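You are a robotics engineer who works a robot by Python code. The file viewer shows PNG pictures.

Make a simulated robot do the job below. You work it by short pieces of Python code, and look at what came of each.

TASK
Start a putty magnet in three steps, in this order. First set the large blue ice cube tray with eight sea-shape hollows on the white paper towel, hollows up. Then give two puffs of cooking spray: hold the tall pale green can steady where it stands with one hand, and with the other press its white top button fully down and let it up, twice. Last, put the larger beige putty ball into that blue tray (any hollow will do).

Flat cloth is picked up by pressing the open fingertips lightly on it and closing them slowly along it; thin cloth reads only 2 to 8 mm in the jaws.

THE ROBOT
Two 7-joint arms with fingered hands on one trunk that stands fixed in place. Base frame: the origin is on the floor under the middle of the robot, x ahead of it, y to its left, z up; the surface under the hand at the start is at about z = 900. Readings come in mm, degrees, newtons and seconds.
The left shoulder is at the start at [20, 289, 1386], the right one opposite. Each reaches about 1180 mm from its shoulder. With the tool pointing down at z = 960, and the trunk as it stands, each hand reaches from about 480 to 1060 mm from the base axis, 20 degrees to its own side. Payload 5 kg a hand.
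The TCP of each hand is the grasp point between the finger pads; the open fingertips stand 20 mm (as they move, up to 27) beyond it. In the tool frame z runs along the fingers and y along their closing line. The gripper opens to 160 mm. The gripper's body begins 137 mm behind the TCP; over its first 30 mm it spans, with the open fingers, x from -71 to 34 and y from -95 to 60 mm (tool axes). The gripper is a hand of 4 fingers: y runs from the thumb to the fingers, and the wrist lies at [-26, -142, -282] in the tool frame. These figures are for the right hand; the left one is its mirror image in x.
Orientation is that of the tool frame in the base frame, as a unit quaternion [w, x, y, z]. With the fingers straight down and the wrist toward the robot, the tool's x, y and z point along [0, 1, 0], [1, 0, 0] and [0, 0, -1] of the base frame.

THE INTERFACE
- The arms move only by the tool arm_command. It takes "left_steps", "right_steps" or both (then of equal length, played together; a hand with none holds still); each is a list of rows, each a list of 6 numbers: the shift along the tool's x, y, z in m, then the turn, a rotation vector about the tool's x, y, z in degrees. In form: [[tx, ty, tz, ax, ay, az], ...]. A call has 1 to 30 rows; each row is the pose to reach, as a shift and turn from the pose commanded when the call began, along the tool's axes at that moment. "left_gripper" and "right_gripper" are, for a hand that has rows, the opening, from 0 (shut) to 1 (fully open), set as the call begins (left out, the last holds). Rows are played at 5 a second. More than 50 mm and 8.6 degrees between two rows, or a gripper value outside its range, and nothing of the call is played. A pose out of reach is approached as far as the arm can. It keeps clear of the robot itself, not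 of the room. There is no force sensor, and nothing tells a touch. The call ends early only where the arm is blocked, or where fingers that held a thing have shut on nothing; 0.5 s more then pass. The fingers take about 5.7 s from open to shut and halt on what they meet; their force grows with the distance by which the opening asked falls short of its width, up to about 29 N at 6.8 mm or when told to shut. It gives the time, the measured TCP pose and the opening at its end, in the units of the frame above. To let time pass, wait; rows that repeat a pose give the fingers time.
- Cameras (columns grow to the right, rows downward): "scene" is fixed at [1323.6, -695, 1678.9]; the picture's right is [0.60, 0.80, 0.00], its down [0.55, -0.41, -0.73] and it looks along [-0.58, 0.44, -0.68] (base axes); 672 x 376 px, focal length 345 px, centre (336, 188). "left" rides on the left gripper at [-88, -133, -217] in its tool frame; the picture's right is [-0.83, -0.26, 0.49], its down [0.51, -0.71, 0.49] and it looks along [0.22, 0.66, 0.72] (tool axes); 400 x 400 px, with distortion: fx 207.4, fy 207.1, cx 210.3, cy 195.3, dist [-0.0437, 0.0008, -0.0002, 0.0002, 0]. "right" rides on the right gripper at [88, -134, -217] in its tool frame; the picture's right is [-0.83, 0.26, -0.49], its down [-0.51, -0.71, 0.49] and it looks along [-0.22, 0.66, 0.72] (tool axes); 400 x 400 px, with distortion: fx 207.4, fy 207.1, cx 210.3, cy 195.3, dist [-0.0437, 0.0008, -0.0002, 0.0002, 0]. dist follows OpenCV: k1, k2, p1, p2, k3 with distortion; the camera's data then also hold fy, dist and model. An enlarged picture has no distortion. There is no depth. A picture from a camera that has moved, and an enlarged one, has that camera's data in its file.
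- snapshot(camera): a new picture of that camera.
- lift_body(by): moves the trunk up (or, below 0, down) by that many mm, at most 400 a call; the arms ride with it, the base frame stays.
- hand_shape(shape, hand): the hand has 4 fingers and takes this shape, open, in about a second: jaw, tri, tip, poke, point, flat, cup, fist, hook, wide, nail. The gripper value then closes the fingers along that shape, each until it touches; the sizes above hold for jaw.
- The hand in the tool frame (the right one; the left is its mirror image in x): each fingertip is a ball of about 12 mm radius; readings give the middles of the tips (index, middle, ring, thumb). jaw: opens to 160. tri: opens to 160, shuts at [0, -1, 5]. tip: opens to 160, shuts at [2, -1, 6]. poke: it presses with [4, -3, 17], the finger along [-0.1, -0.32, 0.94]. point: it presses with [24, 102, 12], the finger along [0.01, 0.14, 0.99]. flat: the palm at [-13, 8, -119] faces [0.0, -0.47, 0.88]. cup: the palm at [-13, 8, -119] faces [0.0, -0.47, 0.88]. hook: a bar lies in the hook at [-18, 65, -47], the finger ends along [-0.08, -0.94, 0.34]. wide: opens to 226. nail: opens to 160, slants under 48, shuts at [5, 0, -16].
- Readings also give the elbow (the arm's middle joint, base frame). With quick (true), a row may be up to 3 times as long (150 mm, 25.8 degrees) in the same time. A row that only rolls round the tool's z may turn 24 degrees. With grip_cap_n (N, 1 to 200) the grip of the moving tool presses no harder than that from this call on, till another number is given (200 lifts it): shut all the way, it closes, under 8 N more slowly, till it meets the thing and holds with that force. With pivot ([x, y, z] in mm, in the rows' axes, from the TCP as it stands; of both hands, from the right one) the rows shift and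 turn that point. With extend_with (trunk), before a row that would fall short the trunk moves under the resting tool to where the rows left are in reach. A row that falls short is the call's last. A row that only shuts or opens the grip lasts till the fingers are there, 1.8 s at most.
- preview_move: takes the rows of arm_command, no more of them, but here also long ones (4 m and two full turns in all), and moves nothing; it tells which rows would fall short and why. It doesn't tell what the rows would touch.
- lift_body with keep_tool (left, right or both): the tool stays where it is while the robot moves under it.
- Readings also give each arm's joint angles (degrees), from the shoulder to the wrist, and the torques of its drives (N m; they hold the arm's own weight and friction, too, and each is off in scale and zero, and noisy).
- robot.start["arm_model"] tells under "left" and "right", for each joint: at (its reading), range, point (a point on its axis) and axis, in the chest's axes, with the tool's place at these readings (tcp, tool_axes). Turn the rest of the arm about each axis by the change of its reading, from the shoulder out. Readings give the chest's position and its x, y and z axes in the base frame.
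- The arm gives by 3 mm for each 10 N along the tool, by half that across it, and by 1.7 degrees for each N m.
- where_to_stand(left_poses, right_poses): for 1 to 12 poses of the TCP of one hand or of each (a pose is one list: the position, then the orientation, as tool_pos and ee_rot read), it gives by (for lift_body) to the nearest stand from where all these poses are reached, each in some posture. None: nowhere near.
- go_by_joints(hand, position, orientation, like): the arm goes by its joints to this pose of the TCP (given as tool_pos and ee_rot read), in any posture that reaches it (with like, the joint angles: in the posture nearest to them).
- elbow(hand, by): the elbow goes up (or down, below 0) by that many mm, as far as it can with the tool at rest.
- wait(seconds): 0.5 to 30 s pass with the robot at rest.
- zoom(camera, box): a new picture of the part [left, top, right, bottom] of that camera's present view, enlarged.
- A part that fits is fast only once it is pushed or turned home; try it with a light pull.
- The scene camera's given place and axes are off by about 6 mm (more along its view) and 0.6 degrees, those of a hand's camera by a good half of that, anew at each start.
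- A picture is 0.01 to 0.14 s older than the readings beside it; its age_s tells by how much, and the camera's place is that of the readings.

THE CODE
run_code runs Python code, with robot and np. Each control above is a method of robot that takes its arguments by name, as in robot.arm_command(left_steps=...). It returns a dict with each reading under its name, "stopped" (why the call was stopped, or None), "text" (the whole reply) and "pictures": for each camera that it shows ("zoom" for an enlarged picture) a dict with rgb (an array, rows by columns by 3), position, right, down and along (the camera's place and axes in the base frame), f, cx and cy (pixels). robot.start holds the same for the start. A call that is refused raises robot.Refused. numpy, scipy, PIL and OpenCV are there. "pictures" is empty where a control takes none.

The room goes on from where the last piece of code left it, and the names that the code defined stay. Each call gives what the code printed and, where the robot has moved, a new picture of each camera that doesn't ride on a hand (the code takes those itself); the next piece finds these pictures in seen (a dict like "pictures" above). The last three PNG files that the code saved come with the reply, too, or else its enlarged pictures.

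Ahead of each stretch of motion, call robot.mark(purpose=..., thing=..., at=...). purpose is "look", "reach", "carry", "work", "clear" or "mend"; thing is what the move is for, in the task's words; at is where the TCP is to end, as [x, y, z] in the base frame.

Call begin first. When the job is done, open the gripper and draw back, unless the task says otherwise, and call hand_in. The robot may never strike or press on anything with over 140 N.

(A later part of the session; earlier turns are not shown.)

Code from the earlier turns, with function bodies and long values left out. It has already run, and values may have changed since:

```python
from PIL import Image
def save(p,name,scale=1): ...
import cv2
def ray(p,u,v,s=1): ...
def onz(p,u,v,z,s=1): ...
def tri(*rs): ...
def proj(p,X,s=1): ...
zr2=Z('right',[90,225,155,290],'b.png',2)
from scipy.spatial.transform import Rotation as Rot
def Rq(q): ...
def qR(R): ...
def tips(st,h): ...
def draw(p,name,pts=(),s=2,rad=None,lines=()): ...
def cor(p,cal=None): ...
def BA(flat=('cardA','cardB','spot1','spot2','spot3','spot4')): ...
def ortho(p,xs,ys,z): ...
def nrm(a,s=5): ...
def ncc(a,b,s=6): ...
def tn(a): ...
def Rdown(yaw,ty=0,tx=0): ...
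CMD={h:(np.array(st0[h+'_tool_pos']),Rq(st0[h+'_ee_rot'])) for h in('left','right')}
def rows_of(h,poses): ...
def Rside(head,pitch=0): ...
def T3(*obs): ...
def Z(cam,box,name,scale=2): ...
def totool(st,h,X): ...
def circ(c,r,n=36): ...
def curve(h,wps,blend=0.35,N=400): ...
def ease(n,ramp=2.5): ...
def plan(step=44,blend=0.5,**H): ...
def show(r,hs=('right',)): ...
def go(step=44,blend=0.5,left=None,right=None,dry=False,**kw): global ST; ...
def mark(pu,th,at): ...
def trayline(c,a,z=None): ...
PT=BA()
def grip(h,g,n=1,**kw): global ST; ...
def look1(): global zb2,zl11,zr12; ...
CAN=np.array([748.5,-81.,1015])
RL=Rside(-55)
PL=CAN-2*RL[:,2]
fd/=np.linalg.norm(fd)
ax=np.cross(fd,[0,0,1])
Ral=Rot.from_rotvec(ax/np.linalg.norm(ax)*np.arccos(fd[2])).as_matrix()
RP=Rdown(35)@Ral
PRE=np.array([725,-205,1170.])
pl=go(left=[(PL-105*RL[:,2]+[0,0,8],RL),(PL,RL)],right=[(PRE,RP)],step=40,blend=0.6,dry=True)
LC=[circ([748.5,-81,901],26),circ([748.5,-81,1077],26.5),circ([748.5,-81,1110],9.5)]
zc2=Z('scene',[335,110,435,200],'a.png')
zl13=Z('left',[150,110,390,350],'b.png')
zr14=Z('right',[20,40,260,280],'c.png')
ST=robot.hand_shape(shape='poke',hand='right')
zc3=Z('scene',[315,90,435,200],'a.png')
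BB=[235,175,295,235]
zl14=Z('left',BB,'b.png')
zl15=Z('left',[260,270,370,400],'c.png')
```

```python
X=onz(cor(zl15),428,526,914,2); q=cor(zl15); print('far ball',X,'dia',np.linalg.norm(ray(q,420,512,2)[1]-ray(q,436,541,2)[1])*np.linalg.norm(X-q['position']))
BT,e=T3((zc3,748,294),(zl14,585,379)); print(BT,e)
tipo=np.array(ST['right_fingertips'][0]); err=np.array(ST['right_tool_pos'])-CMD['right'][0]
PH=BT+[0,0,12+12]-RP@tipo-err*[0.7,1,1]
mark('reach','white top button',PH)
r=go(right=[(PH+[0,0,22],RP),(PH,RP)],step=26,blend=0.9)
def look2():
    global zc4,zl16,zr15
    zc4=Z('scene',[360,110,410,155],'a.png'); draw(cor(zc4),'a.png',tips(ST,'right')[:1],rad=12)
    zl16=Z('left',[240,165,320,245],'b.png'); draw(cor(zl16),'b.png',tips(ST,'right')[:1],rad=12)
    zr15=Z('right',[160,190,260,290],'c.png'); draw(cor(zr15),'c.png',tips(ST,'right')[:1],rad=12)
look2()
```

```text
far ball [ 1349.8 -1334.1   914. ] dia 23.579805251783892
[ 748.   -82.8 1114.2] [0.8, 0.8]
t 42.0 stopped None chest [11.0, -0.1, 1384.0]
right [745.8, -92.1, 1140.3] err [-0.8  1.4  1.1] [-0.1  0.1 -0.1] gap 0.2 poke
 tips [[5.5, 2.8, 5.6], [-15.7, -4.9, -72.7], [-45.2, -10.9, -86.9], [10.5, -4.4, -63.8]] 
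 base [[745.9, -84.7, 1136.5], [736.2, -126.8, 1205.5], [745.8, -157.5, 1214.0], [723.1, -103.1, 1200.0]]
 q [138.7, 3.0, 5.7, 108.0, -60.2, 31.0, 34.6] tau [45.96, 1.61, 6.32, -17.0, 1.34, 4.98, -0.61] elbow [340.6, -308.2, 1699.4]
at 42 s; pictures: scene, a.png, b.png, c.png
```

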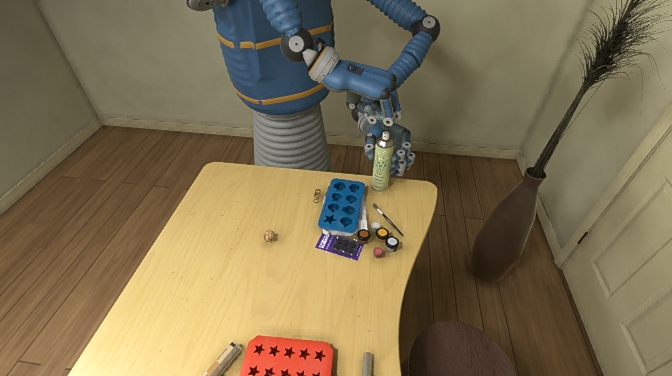

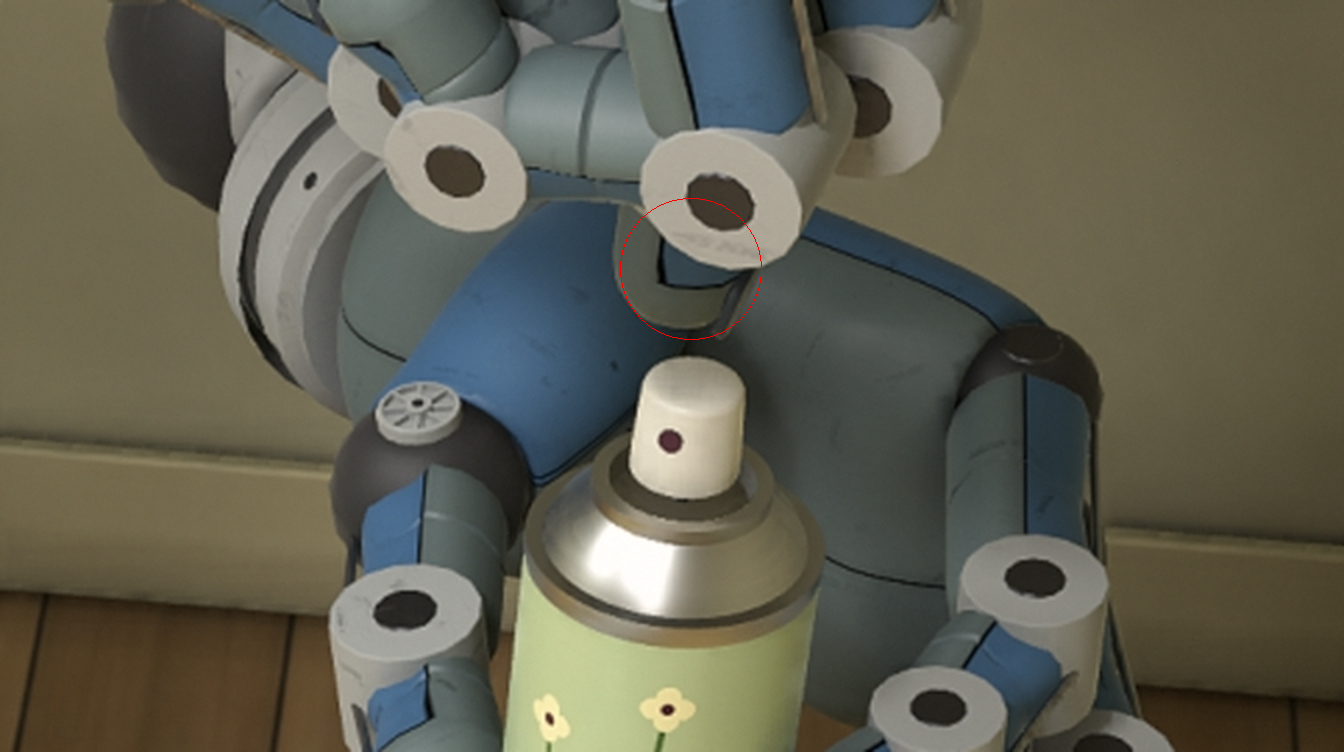

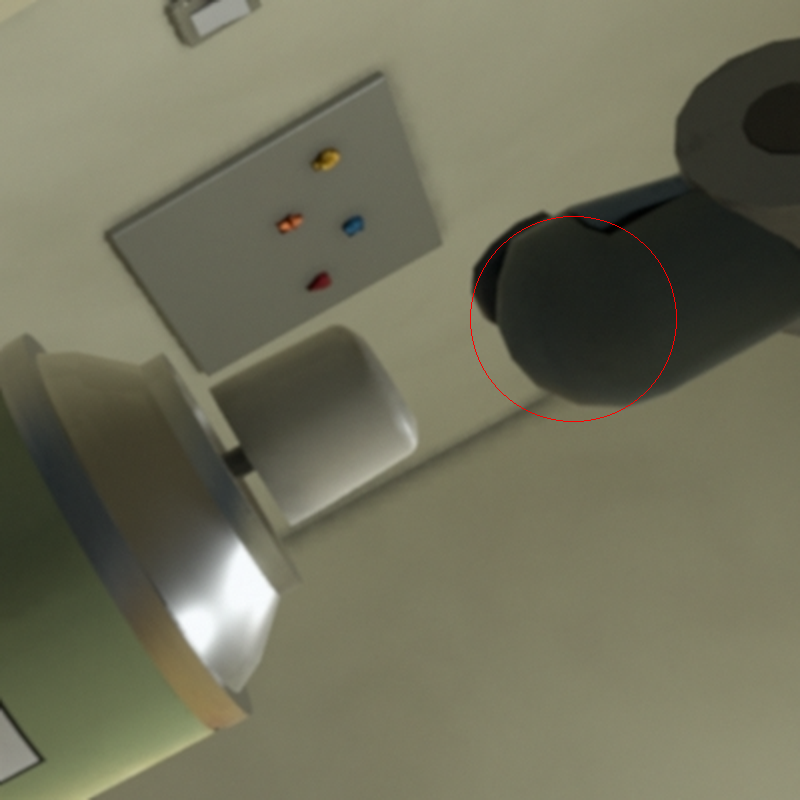

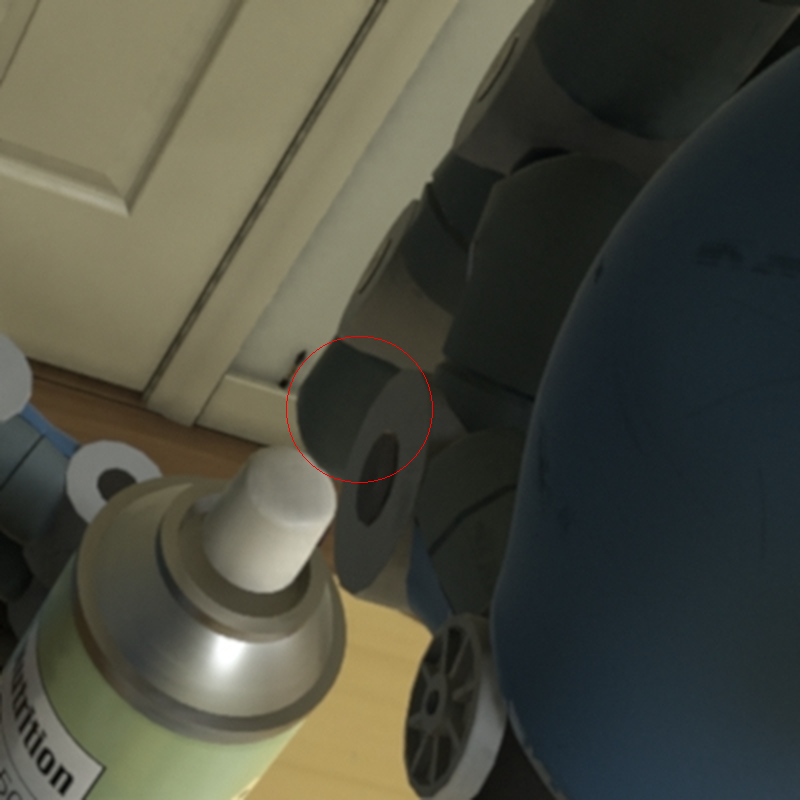

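```python
F,e=T3((zl16,596,305),(zc4,681,262),(zr15,368,408)); print(F,e)
BT,e=T3((zc4,694,383),(zl16,389,385),(zr15,291,484)); print(BT,e)
dxy=BT-F; dxy[2]=0; print(dxy)
PH2=PH+dxy
mark('work','white top button',PH2+[0,0,-21])
zl_up=Z('left',BB,'b.png')
r=go(right=[(PH2+[0,0,-7],RP),(PH2+[0,0,-21],RP)],step=6)
look2()
```

```text
[ 745.5  -85.6 1138.7] [1.4, 0.9, 0.4]
[ 746.9  -81.9 1113.6] [0.7, 1.4, 1.0]
[1.4 3.7 0. ]
t 43.7 stopped None chest [9.4, 0.6, 1384.6]
right [747.9, -88.4, 1123.5] err [-0.1  1.4  5.3] [-0.3  0.2 -0.3] gap 0.2 poke
 tips [[4.9, 1.5, 4.7], [-15.7, -4.9, -72.7], [-45.2, -10.9, -86.9], [10.5, -4.4, -63.8]] 
 base [[747.2, -82.4, 1120.1], [738.3, -123.4, 1188.6], [748.0, -154.1, 1197.0], [725.1, -99.7, 1183.1]]
 q [136.7, 2.2, 5.4, 107.5, -57.9, 32.5, 32.6] tau [42.09, 0.42, 5.41, -14.95, 1.09, 3.52, -0.76] elbow [352.0, -305.0, 1687.6]
at 44 s; pictures: scene, a.png, b.png, c.png
```

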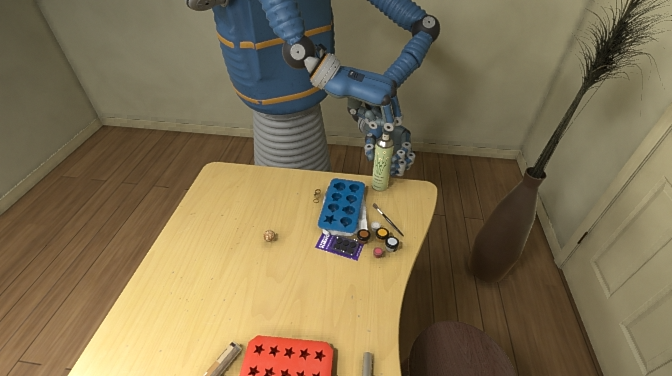

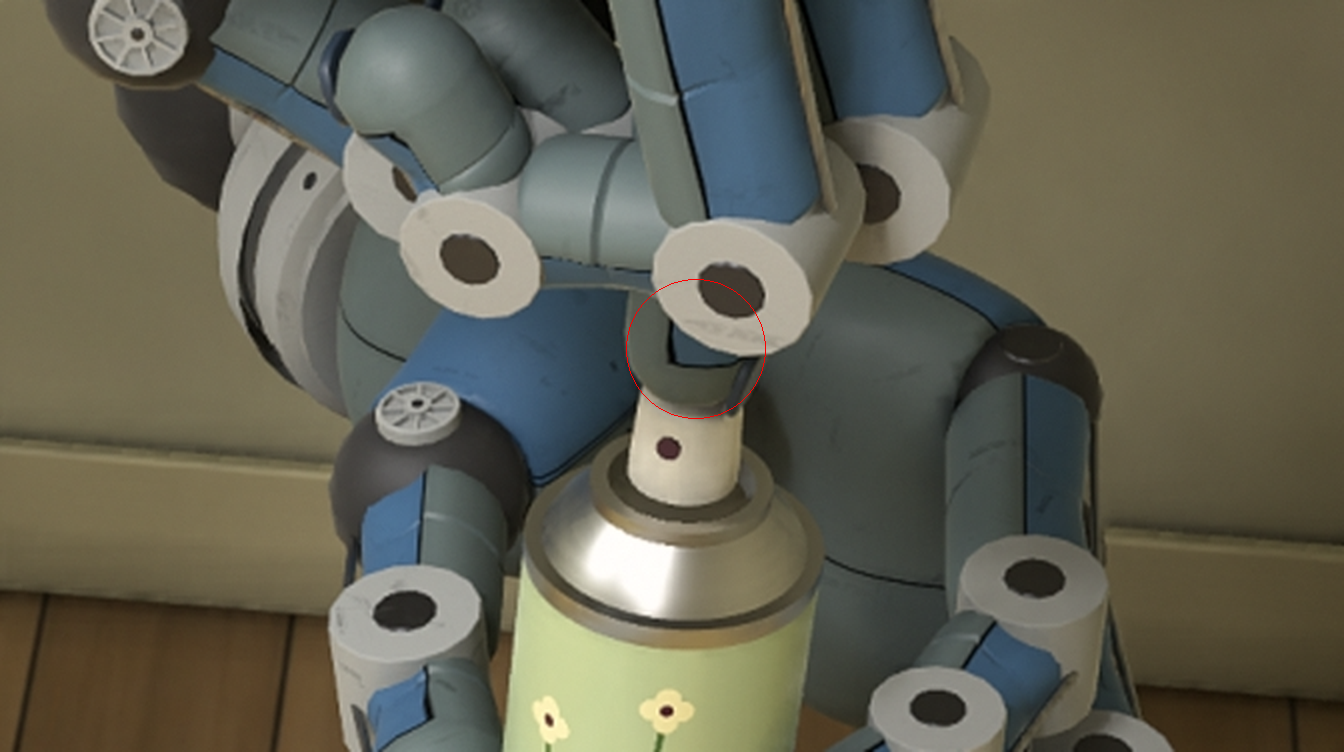

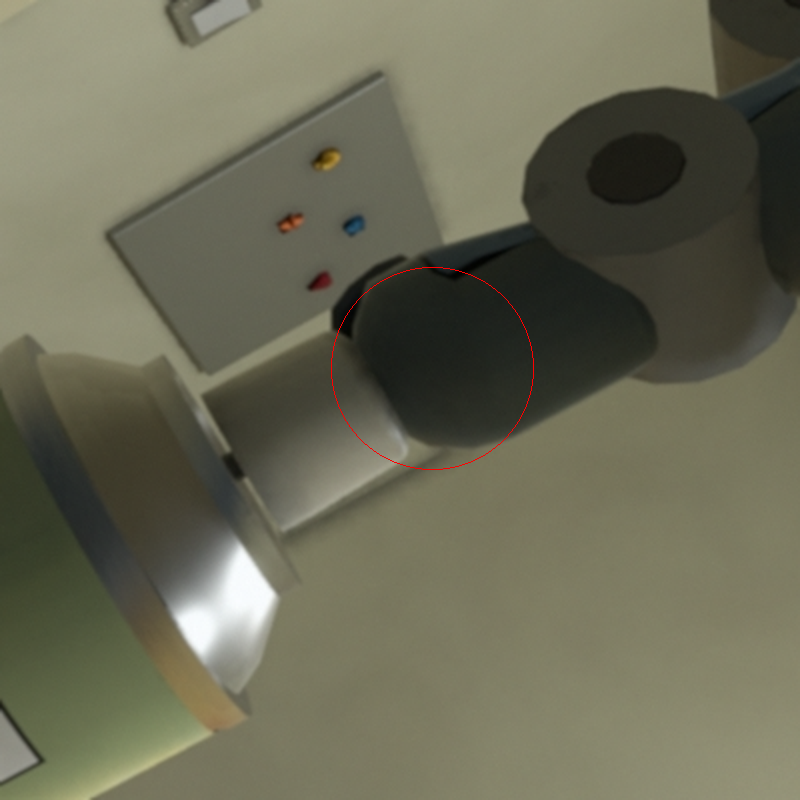

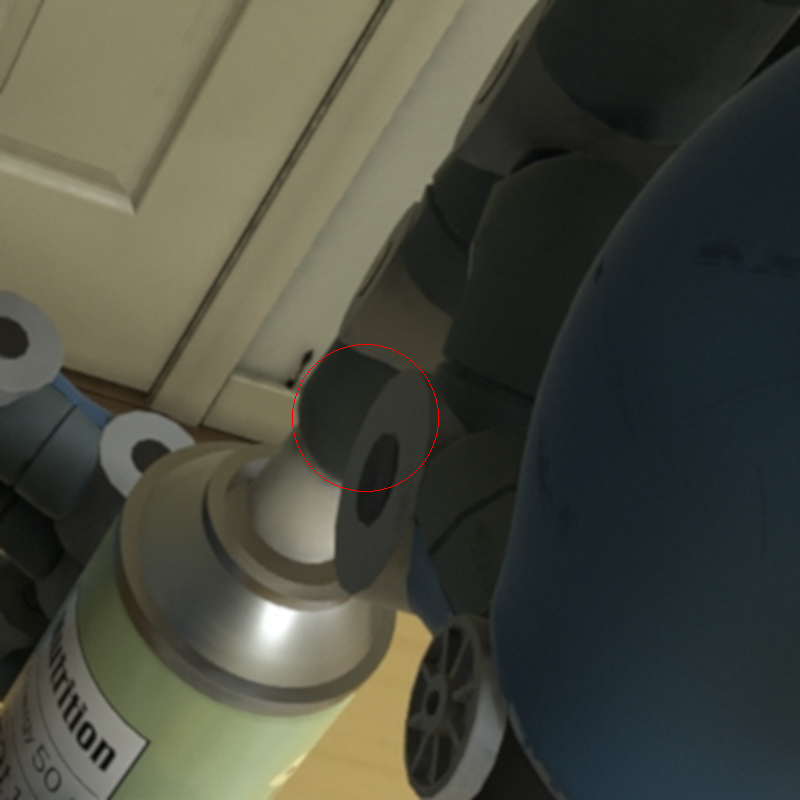

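```python
def btnview(name='b.png'):
    p=robot.zoom(camera='left',box=BB)['pictures']['zoom']; p['cam']='left'; return p
def upright(p):
    q=cor(p); d=BT-q['position']; d[2]=0; d/=np.linalg.norm(d); s=np.cross(d,[0,0,1])
    U,V=np.meshgrid(np.arange(-20,20,0.1),np.arange(1125,1075,-0.1))
    P=np.array([BT[0],BT[1],0])+U[...,None]*s+V[...,None]*np.array([0,0,1.])
    uv=proj(q,P.reshape(-1,3)).reshape(U.shape+(2,)).astype(np.float32)
    return cv2.remap(np.asarray(p['rgb']).astype(np.uint8),uv[...,0],uv[...,1],cv2.INTER_CUBIC)
V=[upright(zl_up),upright(btnview())]
r=go(right=[(PH2+[0,0,-29],RP)],step=5)
V.append(upright(btnview())); Image.fromarray(np.hstack(V)).save('b.png')
zc5=Z('scene',[335,110,435,200],'a.png')
```

```text
t 44.7 stopped None chest [9.6, -0.7, 1383.7]
right [747.2, -87.3, 1121.5] err [-0.8  2.5 11.3] [-0.7  0.3 -0.3] gap 0.2 poke
 tips [[4.9, 1.5, 4.7], [-15.7, -4.9, -72.7], [-45.2, -10.9, -86.9], [10.5, -5.9, -64.9]] 
 base [[746.5, -81.3, 1118.1], [737.2, -122.6, 1186.4], [746.9, -153.3, 1194.7], [722.7, -99.9, 1181.5]]
 q [136.2, 2.1, 5.3, 107.3, -57.3, 33.2, 32.0] tau [34.06, 0.37, 4.84, -11.43, 0.26, 1.46, -1.28] elbow [355.8, -303.3, 1683.5]
at 45 s; pictures: scene, b.png, a.png
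```

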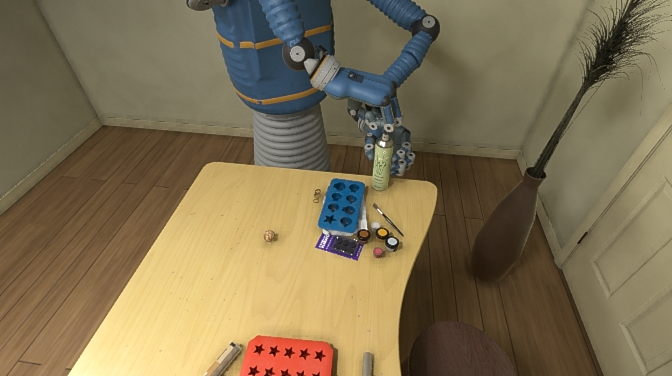

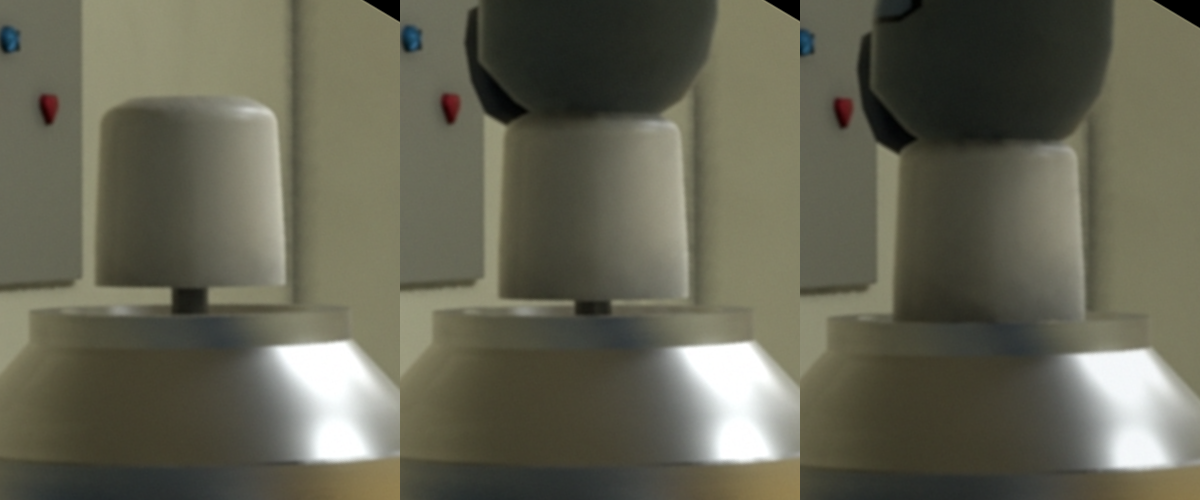

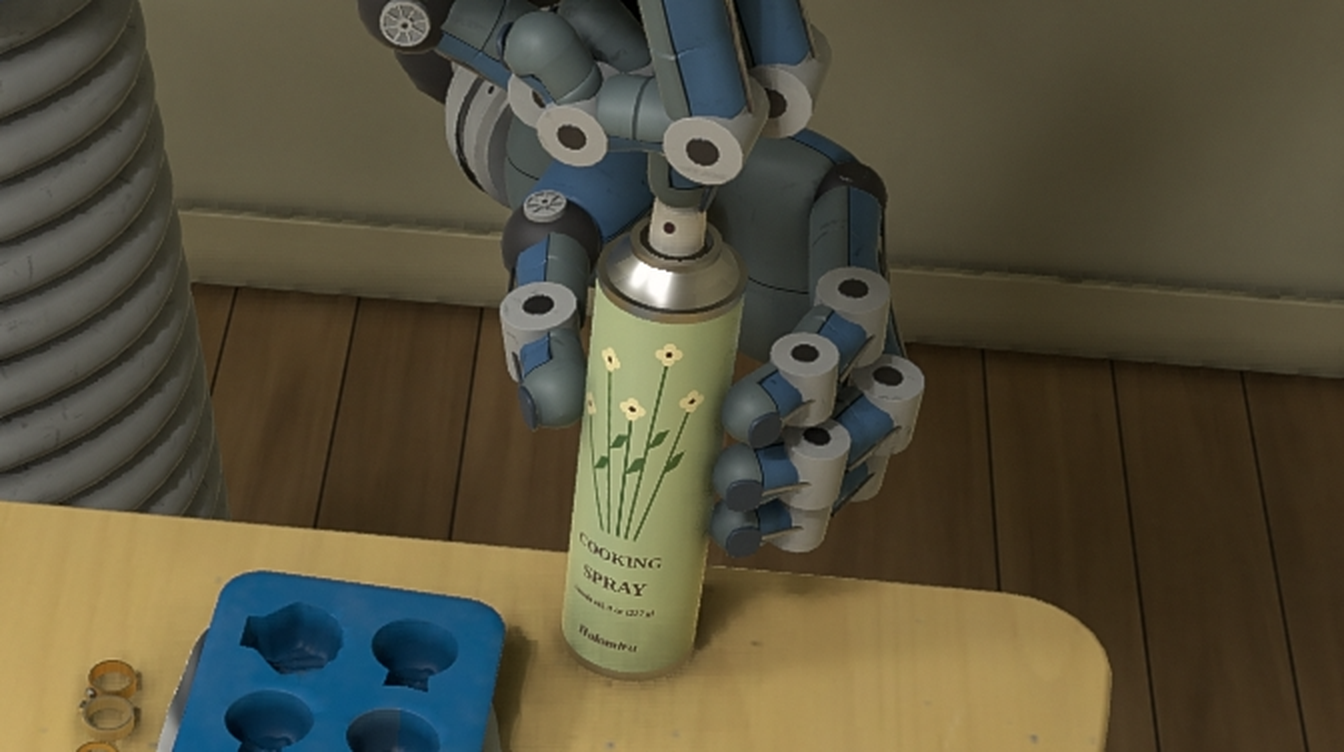

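```python
r=go(right=[(PH2+[0,0,-34],RP)],step=5)
V.append(upright(btnview())); Image.fromarray(np.hstack([V[0],V[2],V[3]])).save('b.png')
```

```text
t 45.3 stopped None chest [8.2, -0.6, 1383.3]
right [747.5, -87.1, 1121.0] err [-0.5  2.7 15.8] [-0.9  0.3 -0.3] gap 0.2 poke
 tips [[6.0, -0.3, 5.1], [-15.7, -4.9, -72.7], [-45.2, -10.9, -86.9], [10.5, -5.9, -64.9]] 
 base [[744.8, -81.0, 1116.7], [737.3, -122.5, 1185.8], [747.0, -153.3, 1194.0], [722.8, -99.9, 1180.8]]
 q [135.9, 2.1, 5.3, 107.2, -57.2, 33.4, 31.9] tau [28.78, -1.37, 2.84, -7.06, -0.28, -0.36, -1.27] elbow [355.8, -300.3, 1683.0]
at 45 s; pictures: scene, b.png
```

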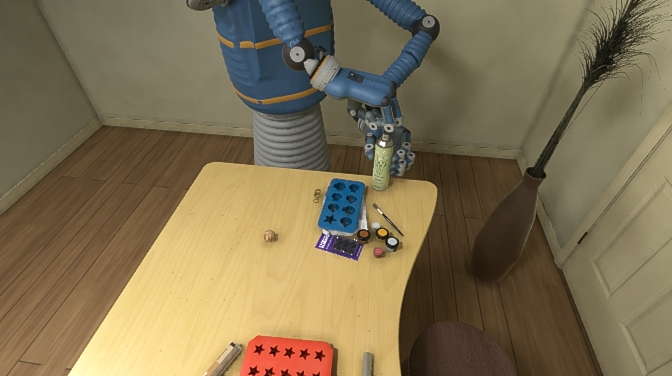

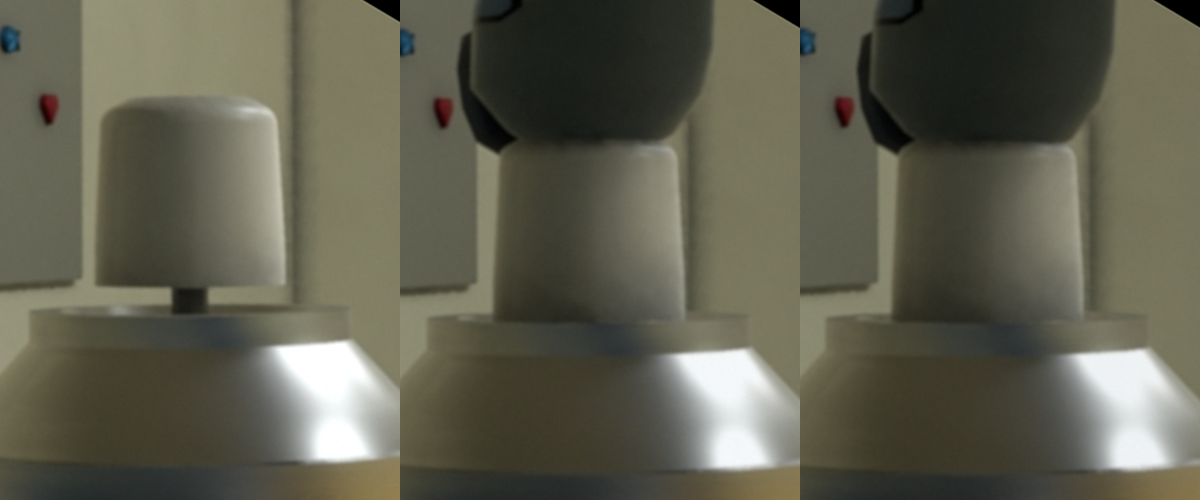

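```python
r=go(right=[(PH2+[0,0,-8],RP)],step=10)
V.append(upright(btnview())); Image.fromarray(np.hstack([V[0],V[3],V[4]])).save('b.png')
show(ST,('left',))
```

```text
t 46.5 stopped None chest [12.2, -0.1, 1384.1]
right [746.1, -88.2, 1133.2] err [-1.9  1.6  2. ] [-0.   0.  -0.1] gap 0.2 poke
 tips [[4.6, 2.3, 4.5], [-15.7, -4.9, -72.7], [-45.2, -10.9, -86.9], [11.3, -5.0, -63.0]] 
 base [[746.1, -82.1, 1130.2], [736.5, -122.8, 1198.5], [746.2, -153.5, 1207.0], [722.6, -98.6, 1192.1]]
 q [137.8, 2.6, 5.9, 107.7, -58.9, 31.3, 33.5] tau [48.09, 1.18, 7.35, -14.76, 1.4, 5.28, -0.48] elbow [342.8, -306.0, 1696.7]
t 46.5 stopped None chest [12.2, -0.1, 1384.1]
left [746.7, -76.8, 1015.1] err [-0.7  2.6  0.1] [-0.1  0.2 -0.1] gap 46.9 jaw
 tips [[-10.0, 34.3, 6.4], [18.5, 33.2, 5.6], [47.7, 35.0, -0.8], [-0.2, -37.9, 5.0]] 
 base [[778.5, -62.3, 1025.0], [777.0, -62.3, 996.5], [774.7, -55.9, 967.3], [718.6, -102.7, 1015.4]]
 q [67.7, 21.2, 64.2, 96.0, -38.5, 72.0, 30.7] tau [29.57, -7.62, 22.44, 8.71, -3.44, 2.22, -0.09] elbow [410.6, 422.9, 1208.9]
at 47 s; pictures: scene, b.png
```

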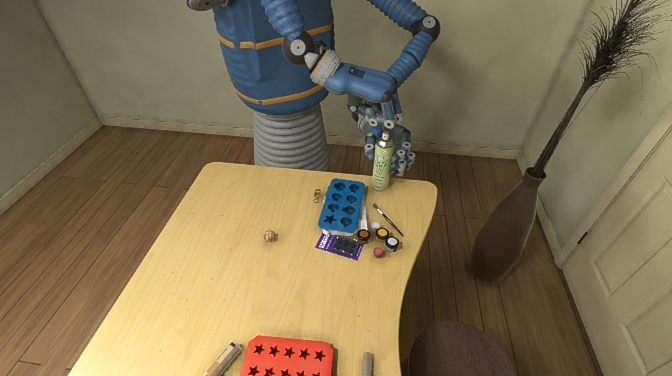

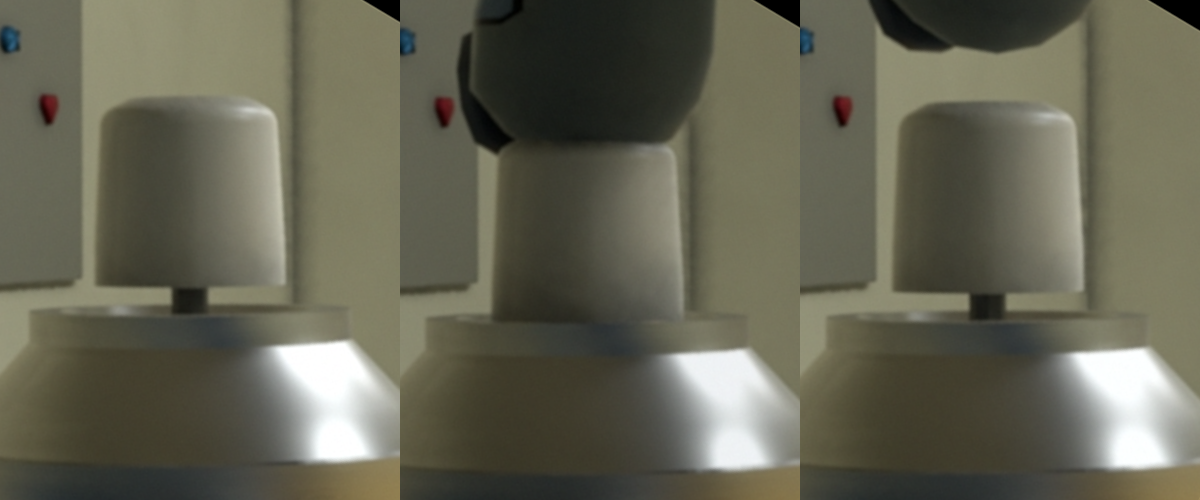

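```python
mark('work','white top button',PH2+[0,0,-19])
r=go(right=[(PH2+[0,0,-32],RP)],step=7)
V.append(upright(btnview())); Image.fromarray(np.hstack([V[4],V[3],V[5]])).save('b.png')
```

```text
t 48.0 stopped None chest [9.5, -0.7, 1385.1]
right [748.6, -87.5, 1121.6] err [ 0.6  2.3 14.4] [-0.8  0.2 -0.2] gap 0.2 poke
 tips [[5.4, 0.6, 5.4], [-15.7, -4.9, -72.7], [-45.2, -10.9, -86.9], [11.6, -6.1, -64.2]] 
 base [[747.1, -81.4, 1117.3], [738.4, -122.8, 1186.5], [748.0, -153.6, 1194.7], [723.3, -99.2, 1180.9]]
 q [136.0, 2.4, 5.5, 107.3, -57.3, 33.1, 31.7] tau [31.27, -1.26, 3.96, -7.45, 0.06, 0.31, -1.21] elbow [352.2, -304.3, 1686.7]
at 48 s; pictures: scene, b.png
```

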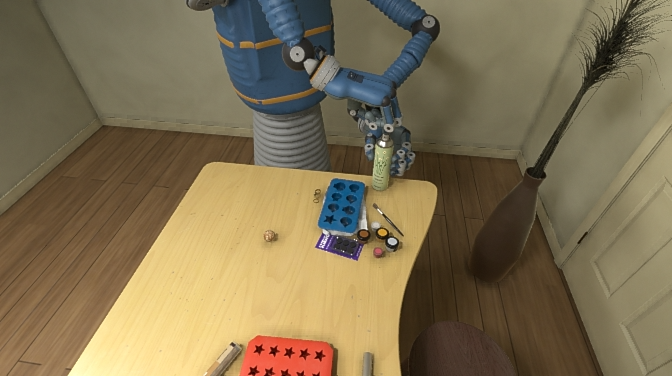

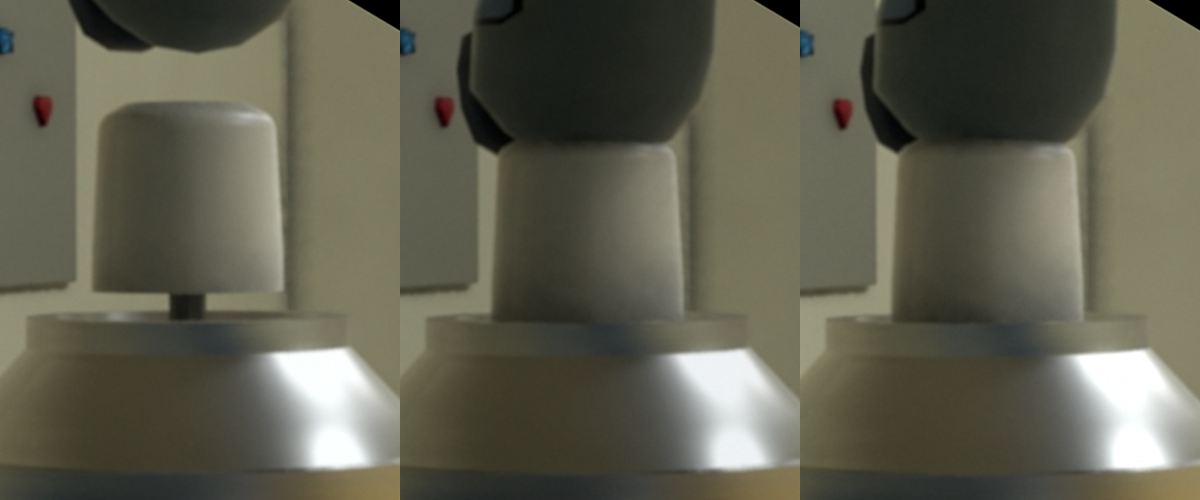

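```python
mark('clear','white top button',PH2+[0,0,32])
r=go(right=[(PH2+[0,0,32],RP)],step=16)
V.append(upright(btnview())); Image.fromarray(np.hstack([V[4],V[5],V[6]])).save('b.png')
PLB=PL-125*RL[:,2]+[0,0,10]
mark('clear','tall pale green can',PLB)
grip('left',0.62)
zc6=Z('scene',[335,110,435,200],'a.png'); draw(cor(zc6),'a.png',lines=LC)
zb4=Z('scene',[240,210,300,260],'c.png'); draw(cor(zb4),'c.png',[PT['ball']],rad=16.5)
```

```text
t 49.7 stopped None chest [11.7, -0.7, 1384.9]
right [747.0, -87.5, 1172.7] err [-1.   2.3  1.5] [-0.   0.1 -0.2] gap 0.2 poke
 tips [[5.4, 0.6, 5.4], [-15.7, -4.9, -72.7], [-45.2, -10.9, -86.9], [10.7, -4.6, -63.7]] 
 base [[745.4, -81.4, 1168.3], [737.5, -122.1, 1238.0], [747.2, -152.8, 1246.5], [724.1, -98.4, 1232.3]]
 q [141.7, 3.8, 6.9, 107.9, -64.0, 28.1, 38.9] tau [46.45, 1.52, 7.98, -17.75, 1.6, 5.01, -0.82] elbow [326.5, -316.1, 1718.0]
t 51.7 stopped None chest [11.6, -0.7, 1384.9]
left [746.7, -77.1, 1015.4] err [-0.7  2.3  0.4] [-0.1  0.2 -0.1] gap 99.3 jaw
 tips [[-11.5, 60.9, 6.7], [18.8, 60.9, 5.9], [48.3, 62.3, 0.4], [-0.3, -64.0, 5.4]] 
 base [[800.4, -47.6, 1026.8], [799.8, -46.9, 996.5], [797.7, -41.5, 967.0], [697.4, -118.3, 1015.8]]
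 q [67.6, 21.2, 64.2, 95.8, -38.6, 71.9, 30.9] tau [29.16, -7.14, 21.84, 9.36, -3.06, 2.08, -0.44] elbow [412.8, 421.5, 1209.6]
at 52 s; pictures: scene, b.png, a.png, c.png
```

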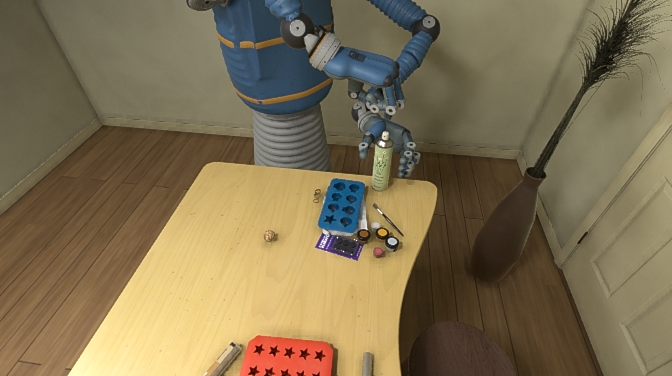

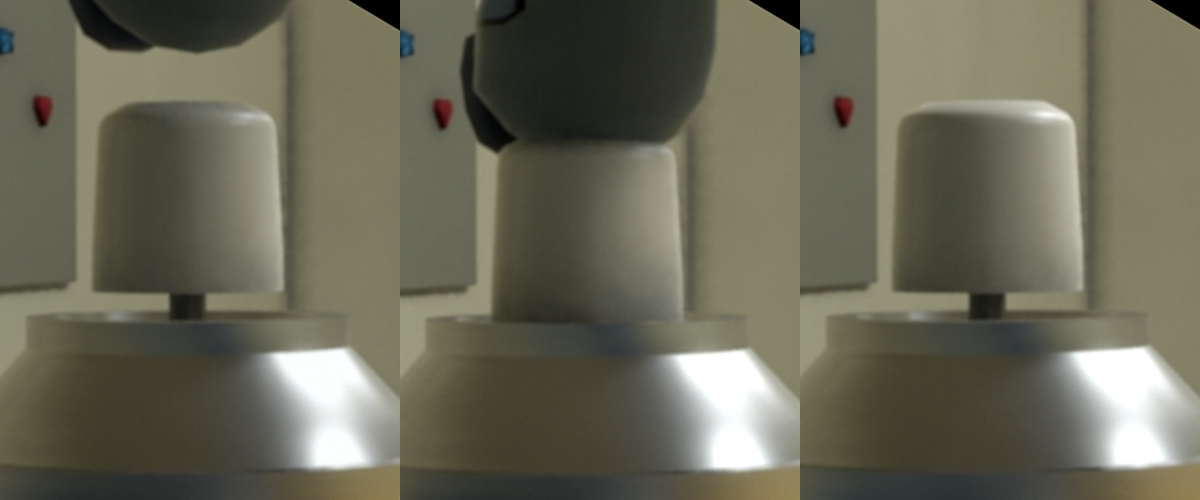

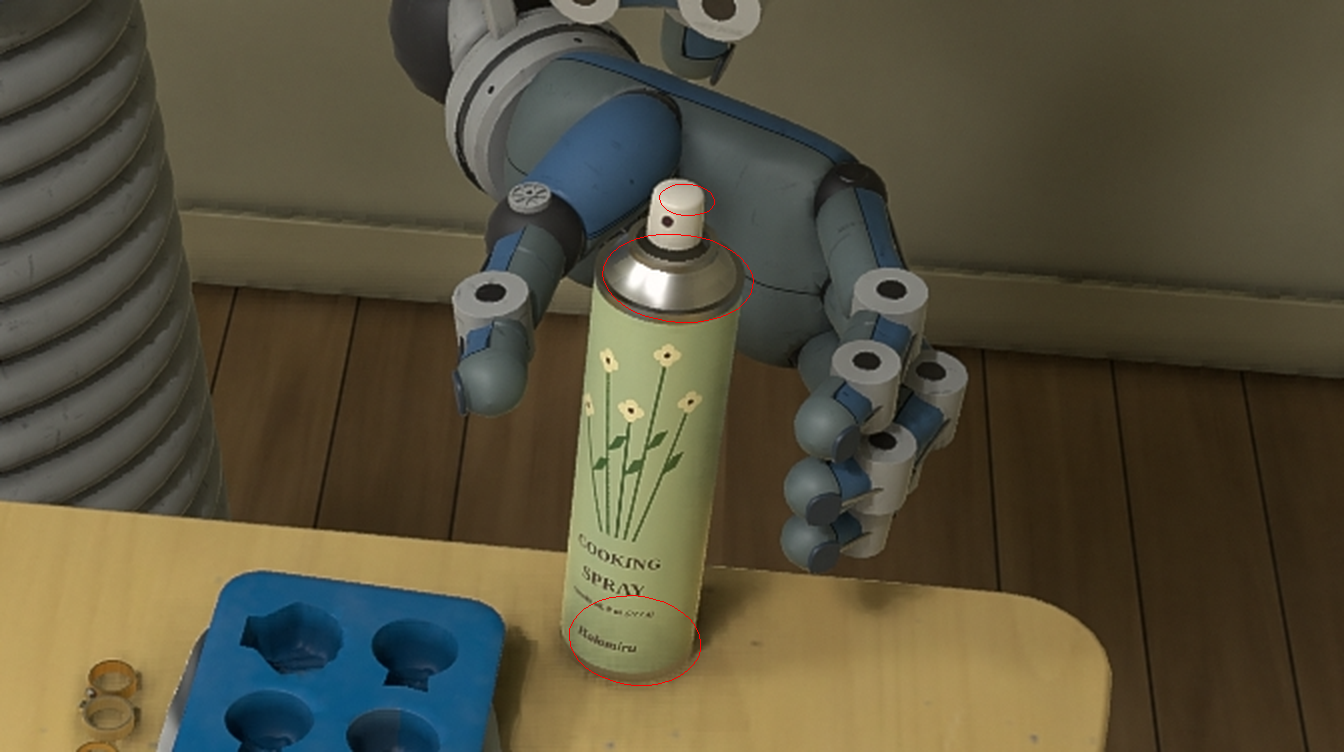

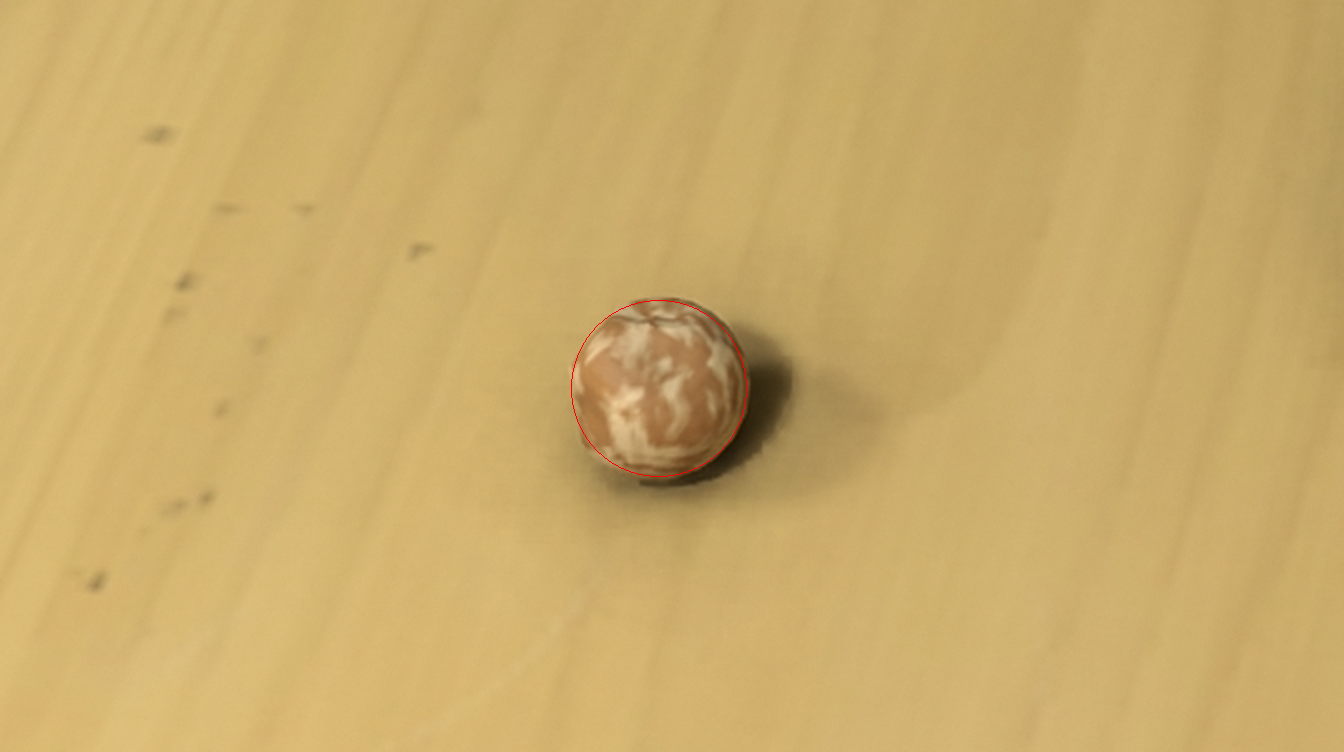

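```python
BALL=PT['ball'].copy(); RB=Rdown(35)
PB=BALL-RB@[0,2,0]-[0,1,0]; PB[2]=924.5
mark('reach','larger beige putty ball',PB)
ST=robot.hand_shape(shape='tri',hand='right')
r=go(left=[(PLB,RL)],right=[(np.array([737,-250,1160.]),Rdown(35,0,-9) if (Rdown(35,0,-9)[:,2]@RP[:,2])>(Rdown(35,0,9)[:,2]@RP[:,2]) else Rdown(35,0,9)),(PB+[0,8,100],RB),(PB+[0,0,38],RB)],step=36,blend=0.5,right_gripper=0.40)
def look3(box=[225,185,315,260]):
    global zb5,zr16,zl17
    zb5=Z('scene',box,'a.png'); draw(cor(zb5),'a.png',tips(ST,'right'),rad=12)
    zr16=Z('right',[130,180,270,320],'b.png'); draw(cor(zr16),'b.png',[BALL],rad=16.5)
    zl17=Z('left',[130,200,330,400],'c.png'); draw(cor(zl17),'c.png',[BALL],rad=16.5)
look3(); print(totool(ST,'right',BALL))
```

```text
t 57.2 stopped None chest [10.7, -2.6, 1384.1]
left [674.1, 22.4, 1025.2] err [-1.6 -0.6  0.2] [-0.1  0.2 -0.1] gap 99.4 jaw
 tips [[-11.5, 60.9, 6.7], [18.8, 61.6, 5.3], [48.3, 62.3, 0.4], [-0.3, -64.0, 5.4]] 
 base [[727.8, 51.9, 1036.6], [727.5, 53.5, 1006.3], [725.1, 58.0, 976.8], [624.8, -18.8, 1025.6]]
 q [68.3, 35.0, 59.6, 111.4, -45.4, 76.1, 30.9] tau [25.59, -1.61, 20.22, 12.0, -3.19, 2.02, -0.4] elbow [372.9, 522.9, 1227.5]
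right [717.7, -481.7, 962.6] err [-1.5  1.3  0.1] [-0.4  0.1  0. ] gap 63.5 tri
 tips [[15.2, 44.2, 6.3], [-14.3, 44.5, 6.1], [-45.2, -10.9, -86.9], [0.6, -46.0, 5.5]] 
 base [[745.2, -443.9, 956.6], [762.4, -467.9, 956.8], [734.3, -525.4, 1049.4], [679.7, -507.6, 956.8]]
 q [123.0, 22.3, -14.8, 87.6, -107.7, 34.9, 55.9] tau [49.84, -11.51, 5.49, -15.64, 2.23, 3.0, -0.69] elbow [383.6, -465.3, 1580.4]
[-1.1  2.7 47.8]
at 57 s; pictures: scene, a.png, b.png, c.png
```

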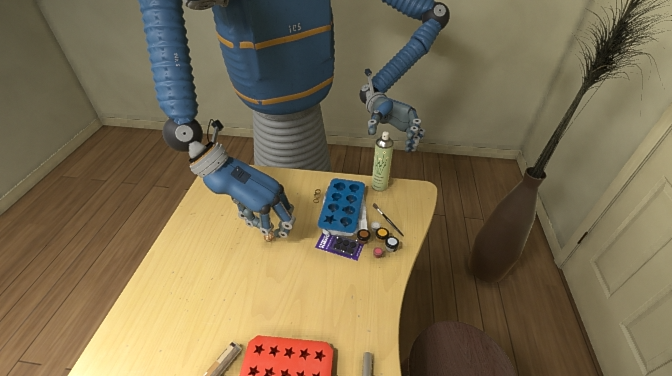

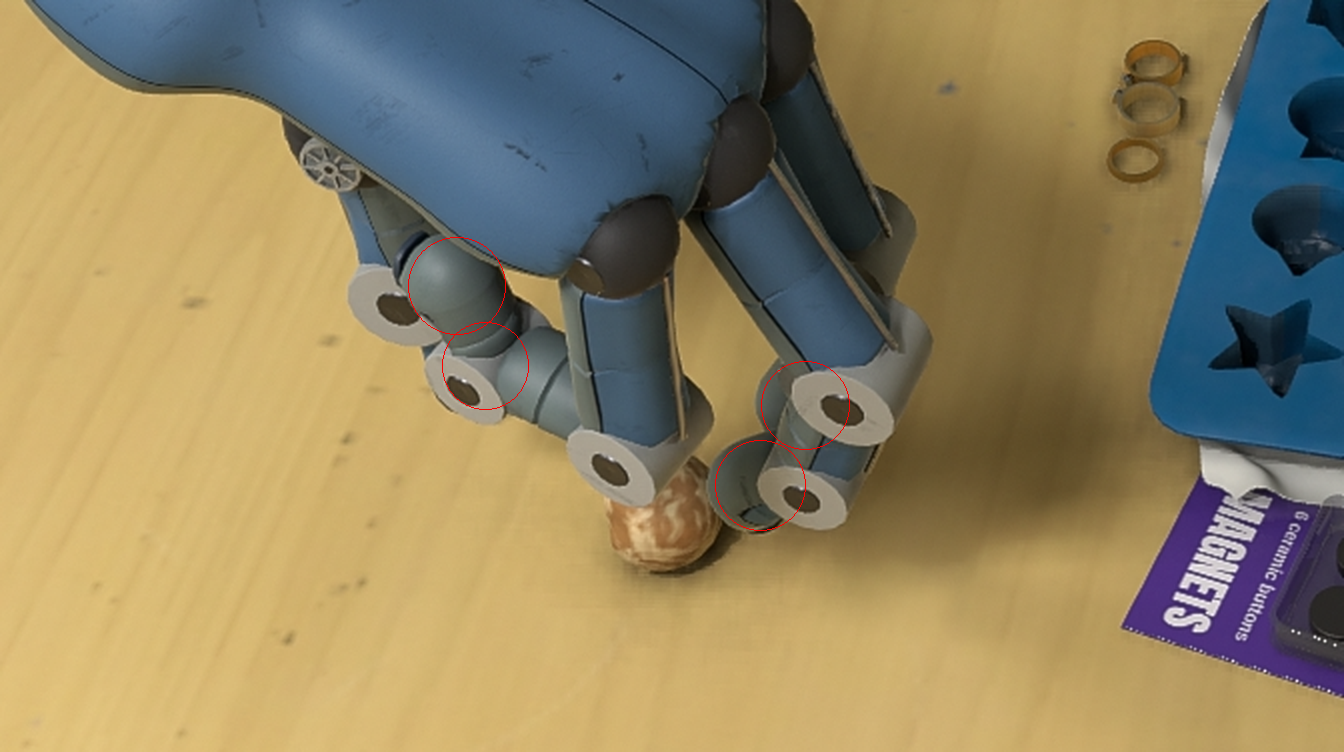

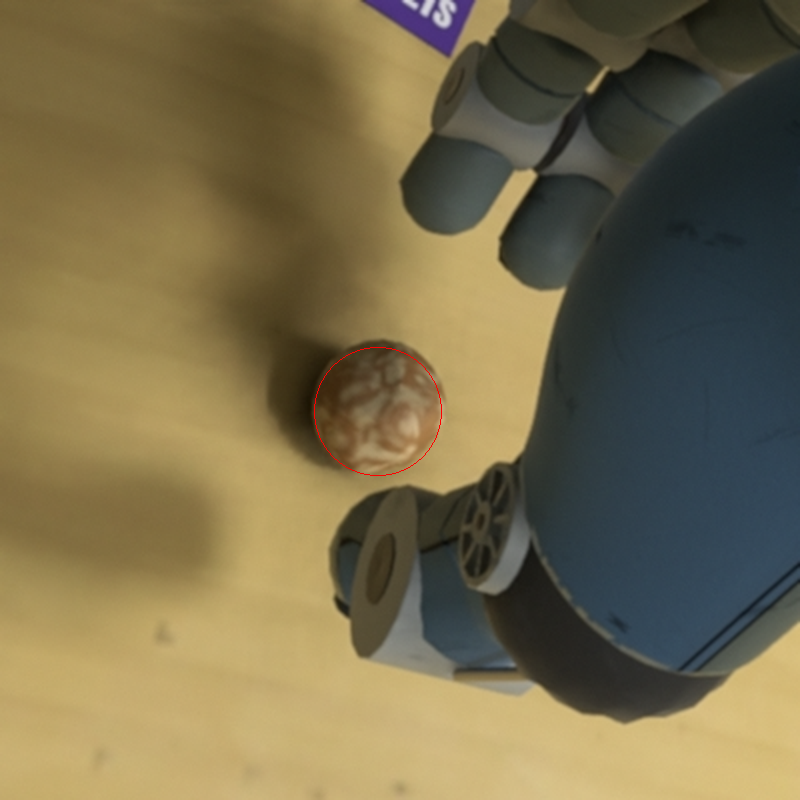

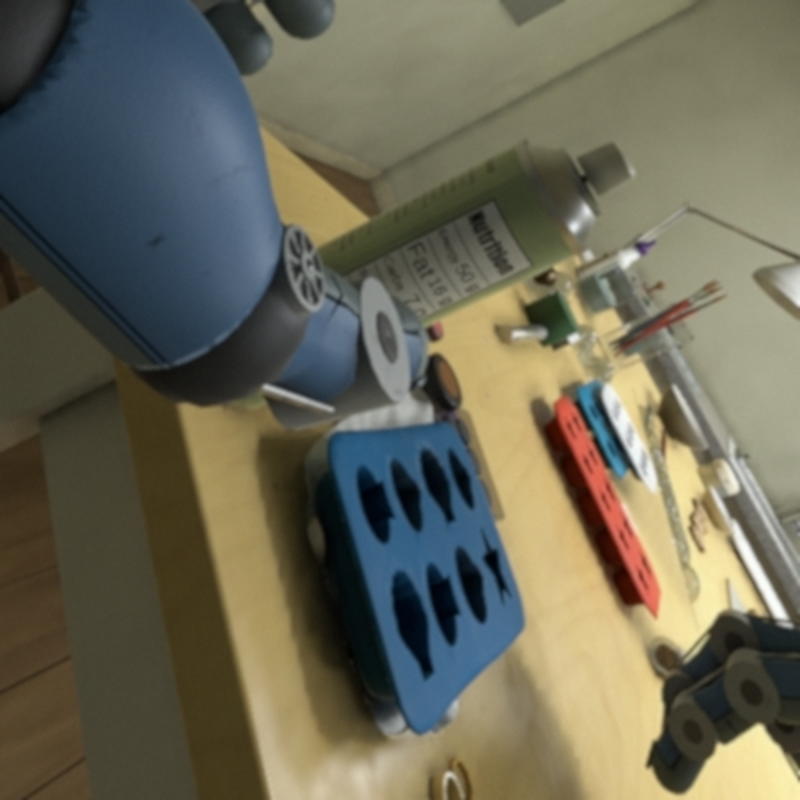

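```python
BALL,e=T3((zb4,660,388),(zr16,379,407),(zr2,421,370)); print(BALL,e)
err=np.array(ST['right_tool_pos'])-CMD['right'][0]
PB=BALL-RB@[0.4,2,0]-err*[1,1,0]; PB[2]=924.3
r=go(right=[(PB,RB)],step=14)
grip('right',0.0,grip_cap_n=6)
look3(); print(totool(ST,'right',BALL))
zl18=Z('left',[250,330,340,400],'c.png')
```

```text
[ 721.1 -480.6  915.2] [0.2, 0.7, 0.6]
t 58.4 stopped None chest [10.9, -2.7, 1384.0]
right [721.4, -482.7, 925.2] err [0.3 0.7 0.9] [-0.4  0.1  0. ] gap 63.5 tri
 tips [[15.2, 44.2, 6.3], [-14.3, 44.5, 6.1], [-45.2, -10.9, -86.9], [0.6, -46.0, 5.5]] 
 base [[748.9, -444.9, 919.2], [766.1, -468.9, 919.4], [738.0, -526.4, 1012.0], [683.4, -508.6, 919.4]]
 q [118.5, 23.3, -13.0, 85.0, -105.6, 34.4, 53.4] tau [50.3, -9.91, 5.06, -15.28, 2.03, 3.2, -0.45] elbow [393.6, -473.4, 1552.8]
t 61.3 stopped None chest [10.6, -2.4, 1384.1]
right [720.0, -481.5, 927.2] err [-1.1  1.9  2.9] [-0.4  0.1  0. ] gap 12.7 tri
 tips [[15.7, 15.8, 6.1], [-15.3, 16.0, 7.0], [-44.6, -10.3, -97.4], [-0.3, -25.3, 5.0]] 
 base [[724.0, -459.6, 921.2], [741.9, -484.8, 920.3], [736.7, -524.4, 1024.5], [699.5, -496.2, 922.0]]
 q [118.6, 23.4, -12.9, 85.1, -105.5, 34.3, 53.2] tau [48.06, -9.71, 4.45, -14.57, 1.81, 2.93, -0.8] elbow [392.5, -472.6, 1552.7]
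[ 0.1  1.3 12. ]
at 61 s; pictures: scene, a.png, b.png, c.png
```

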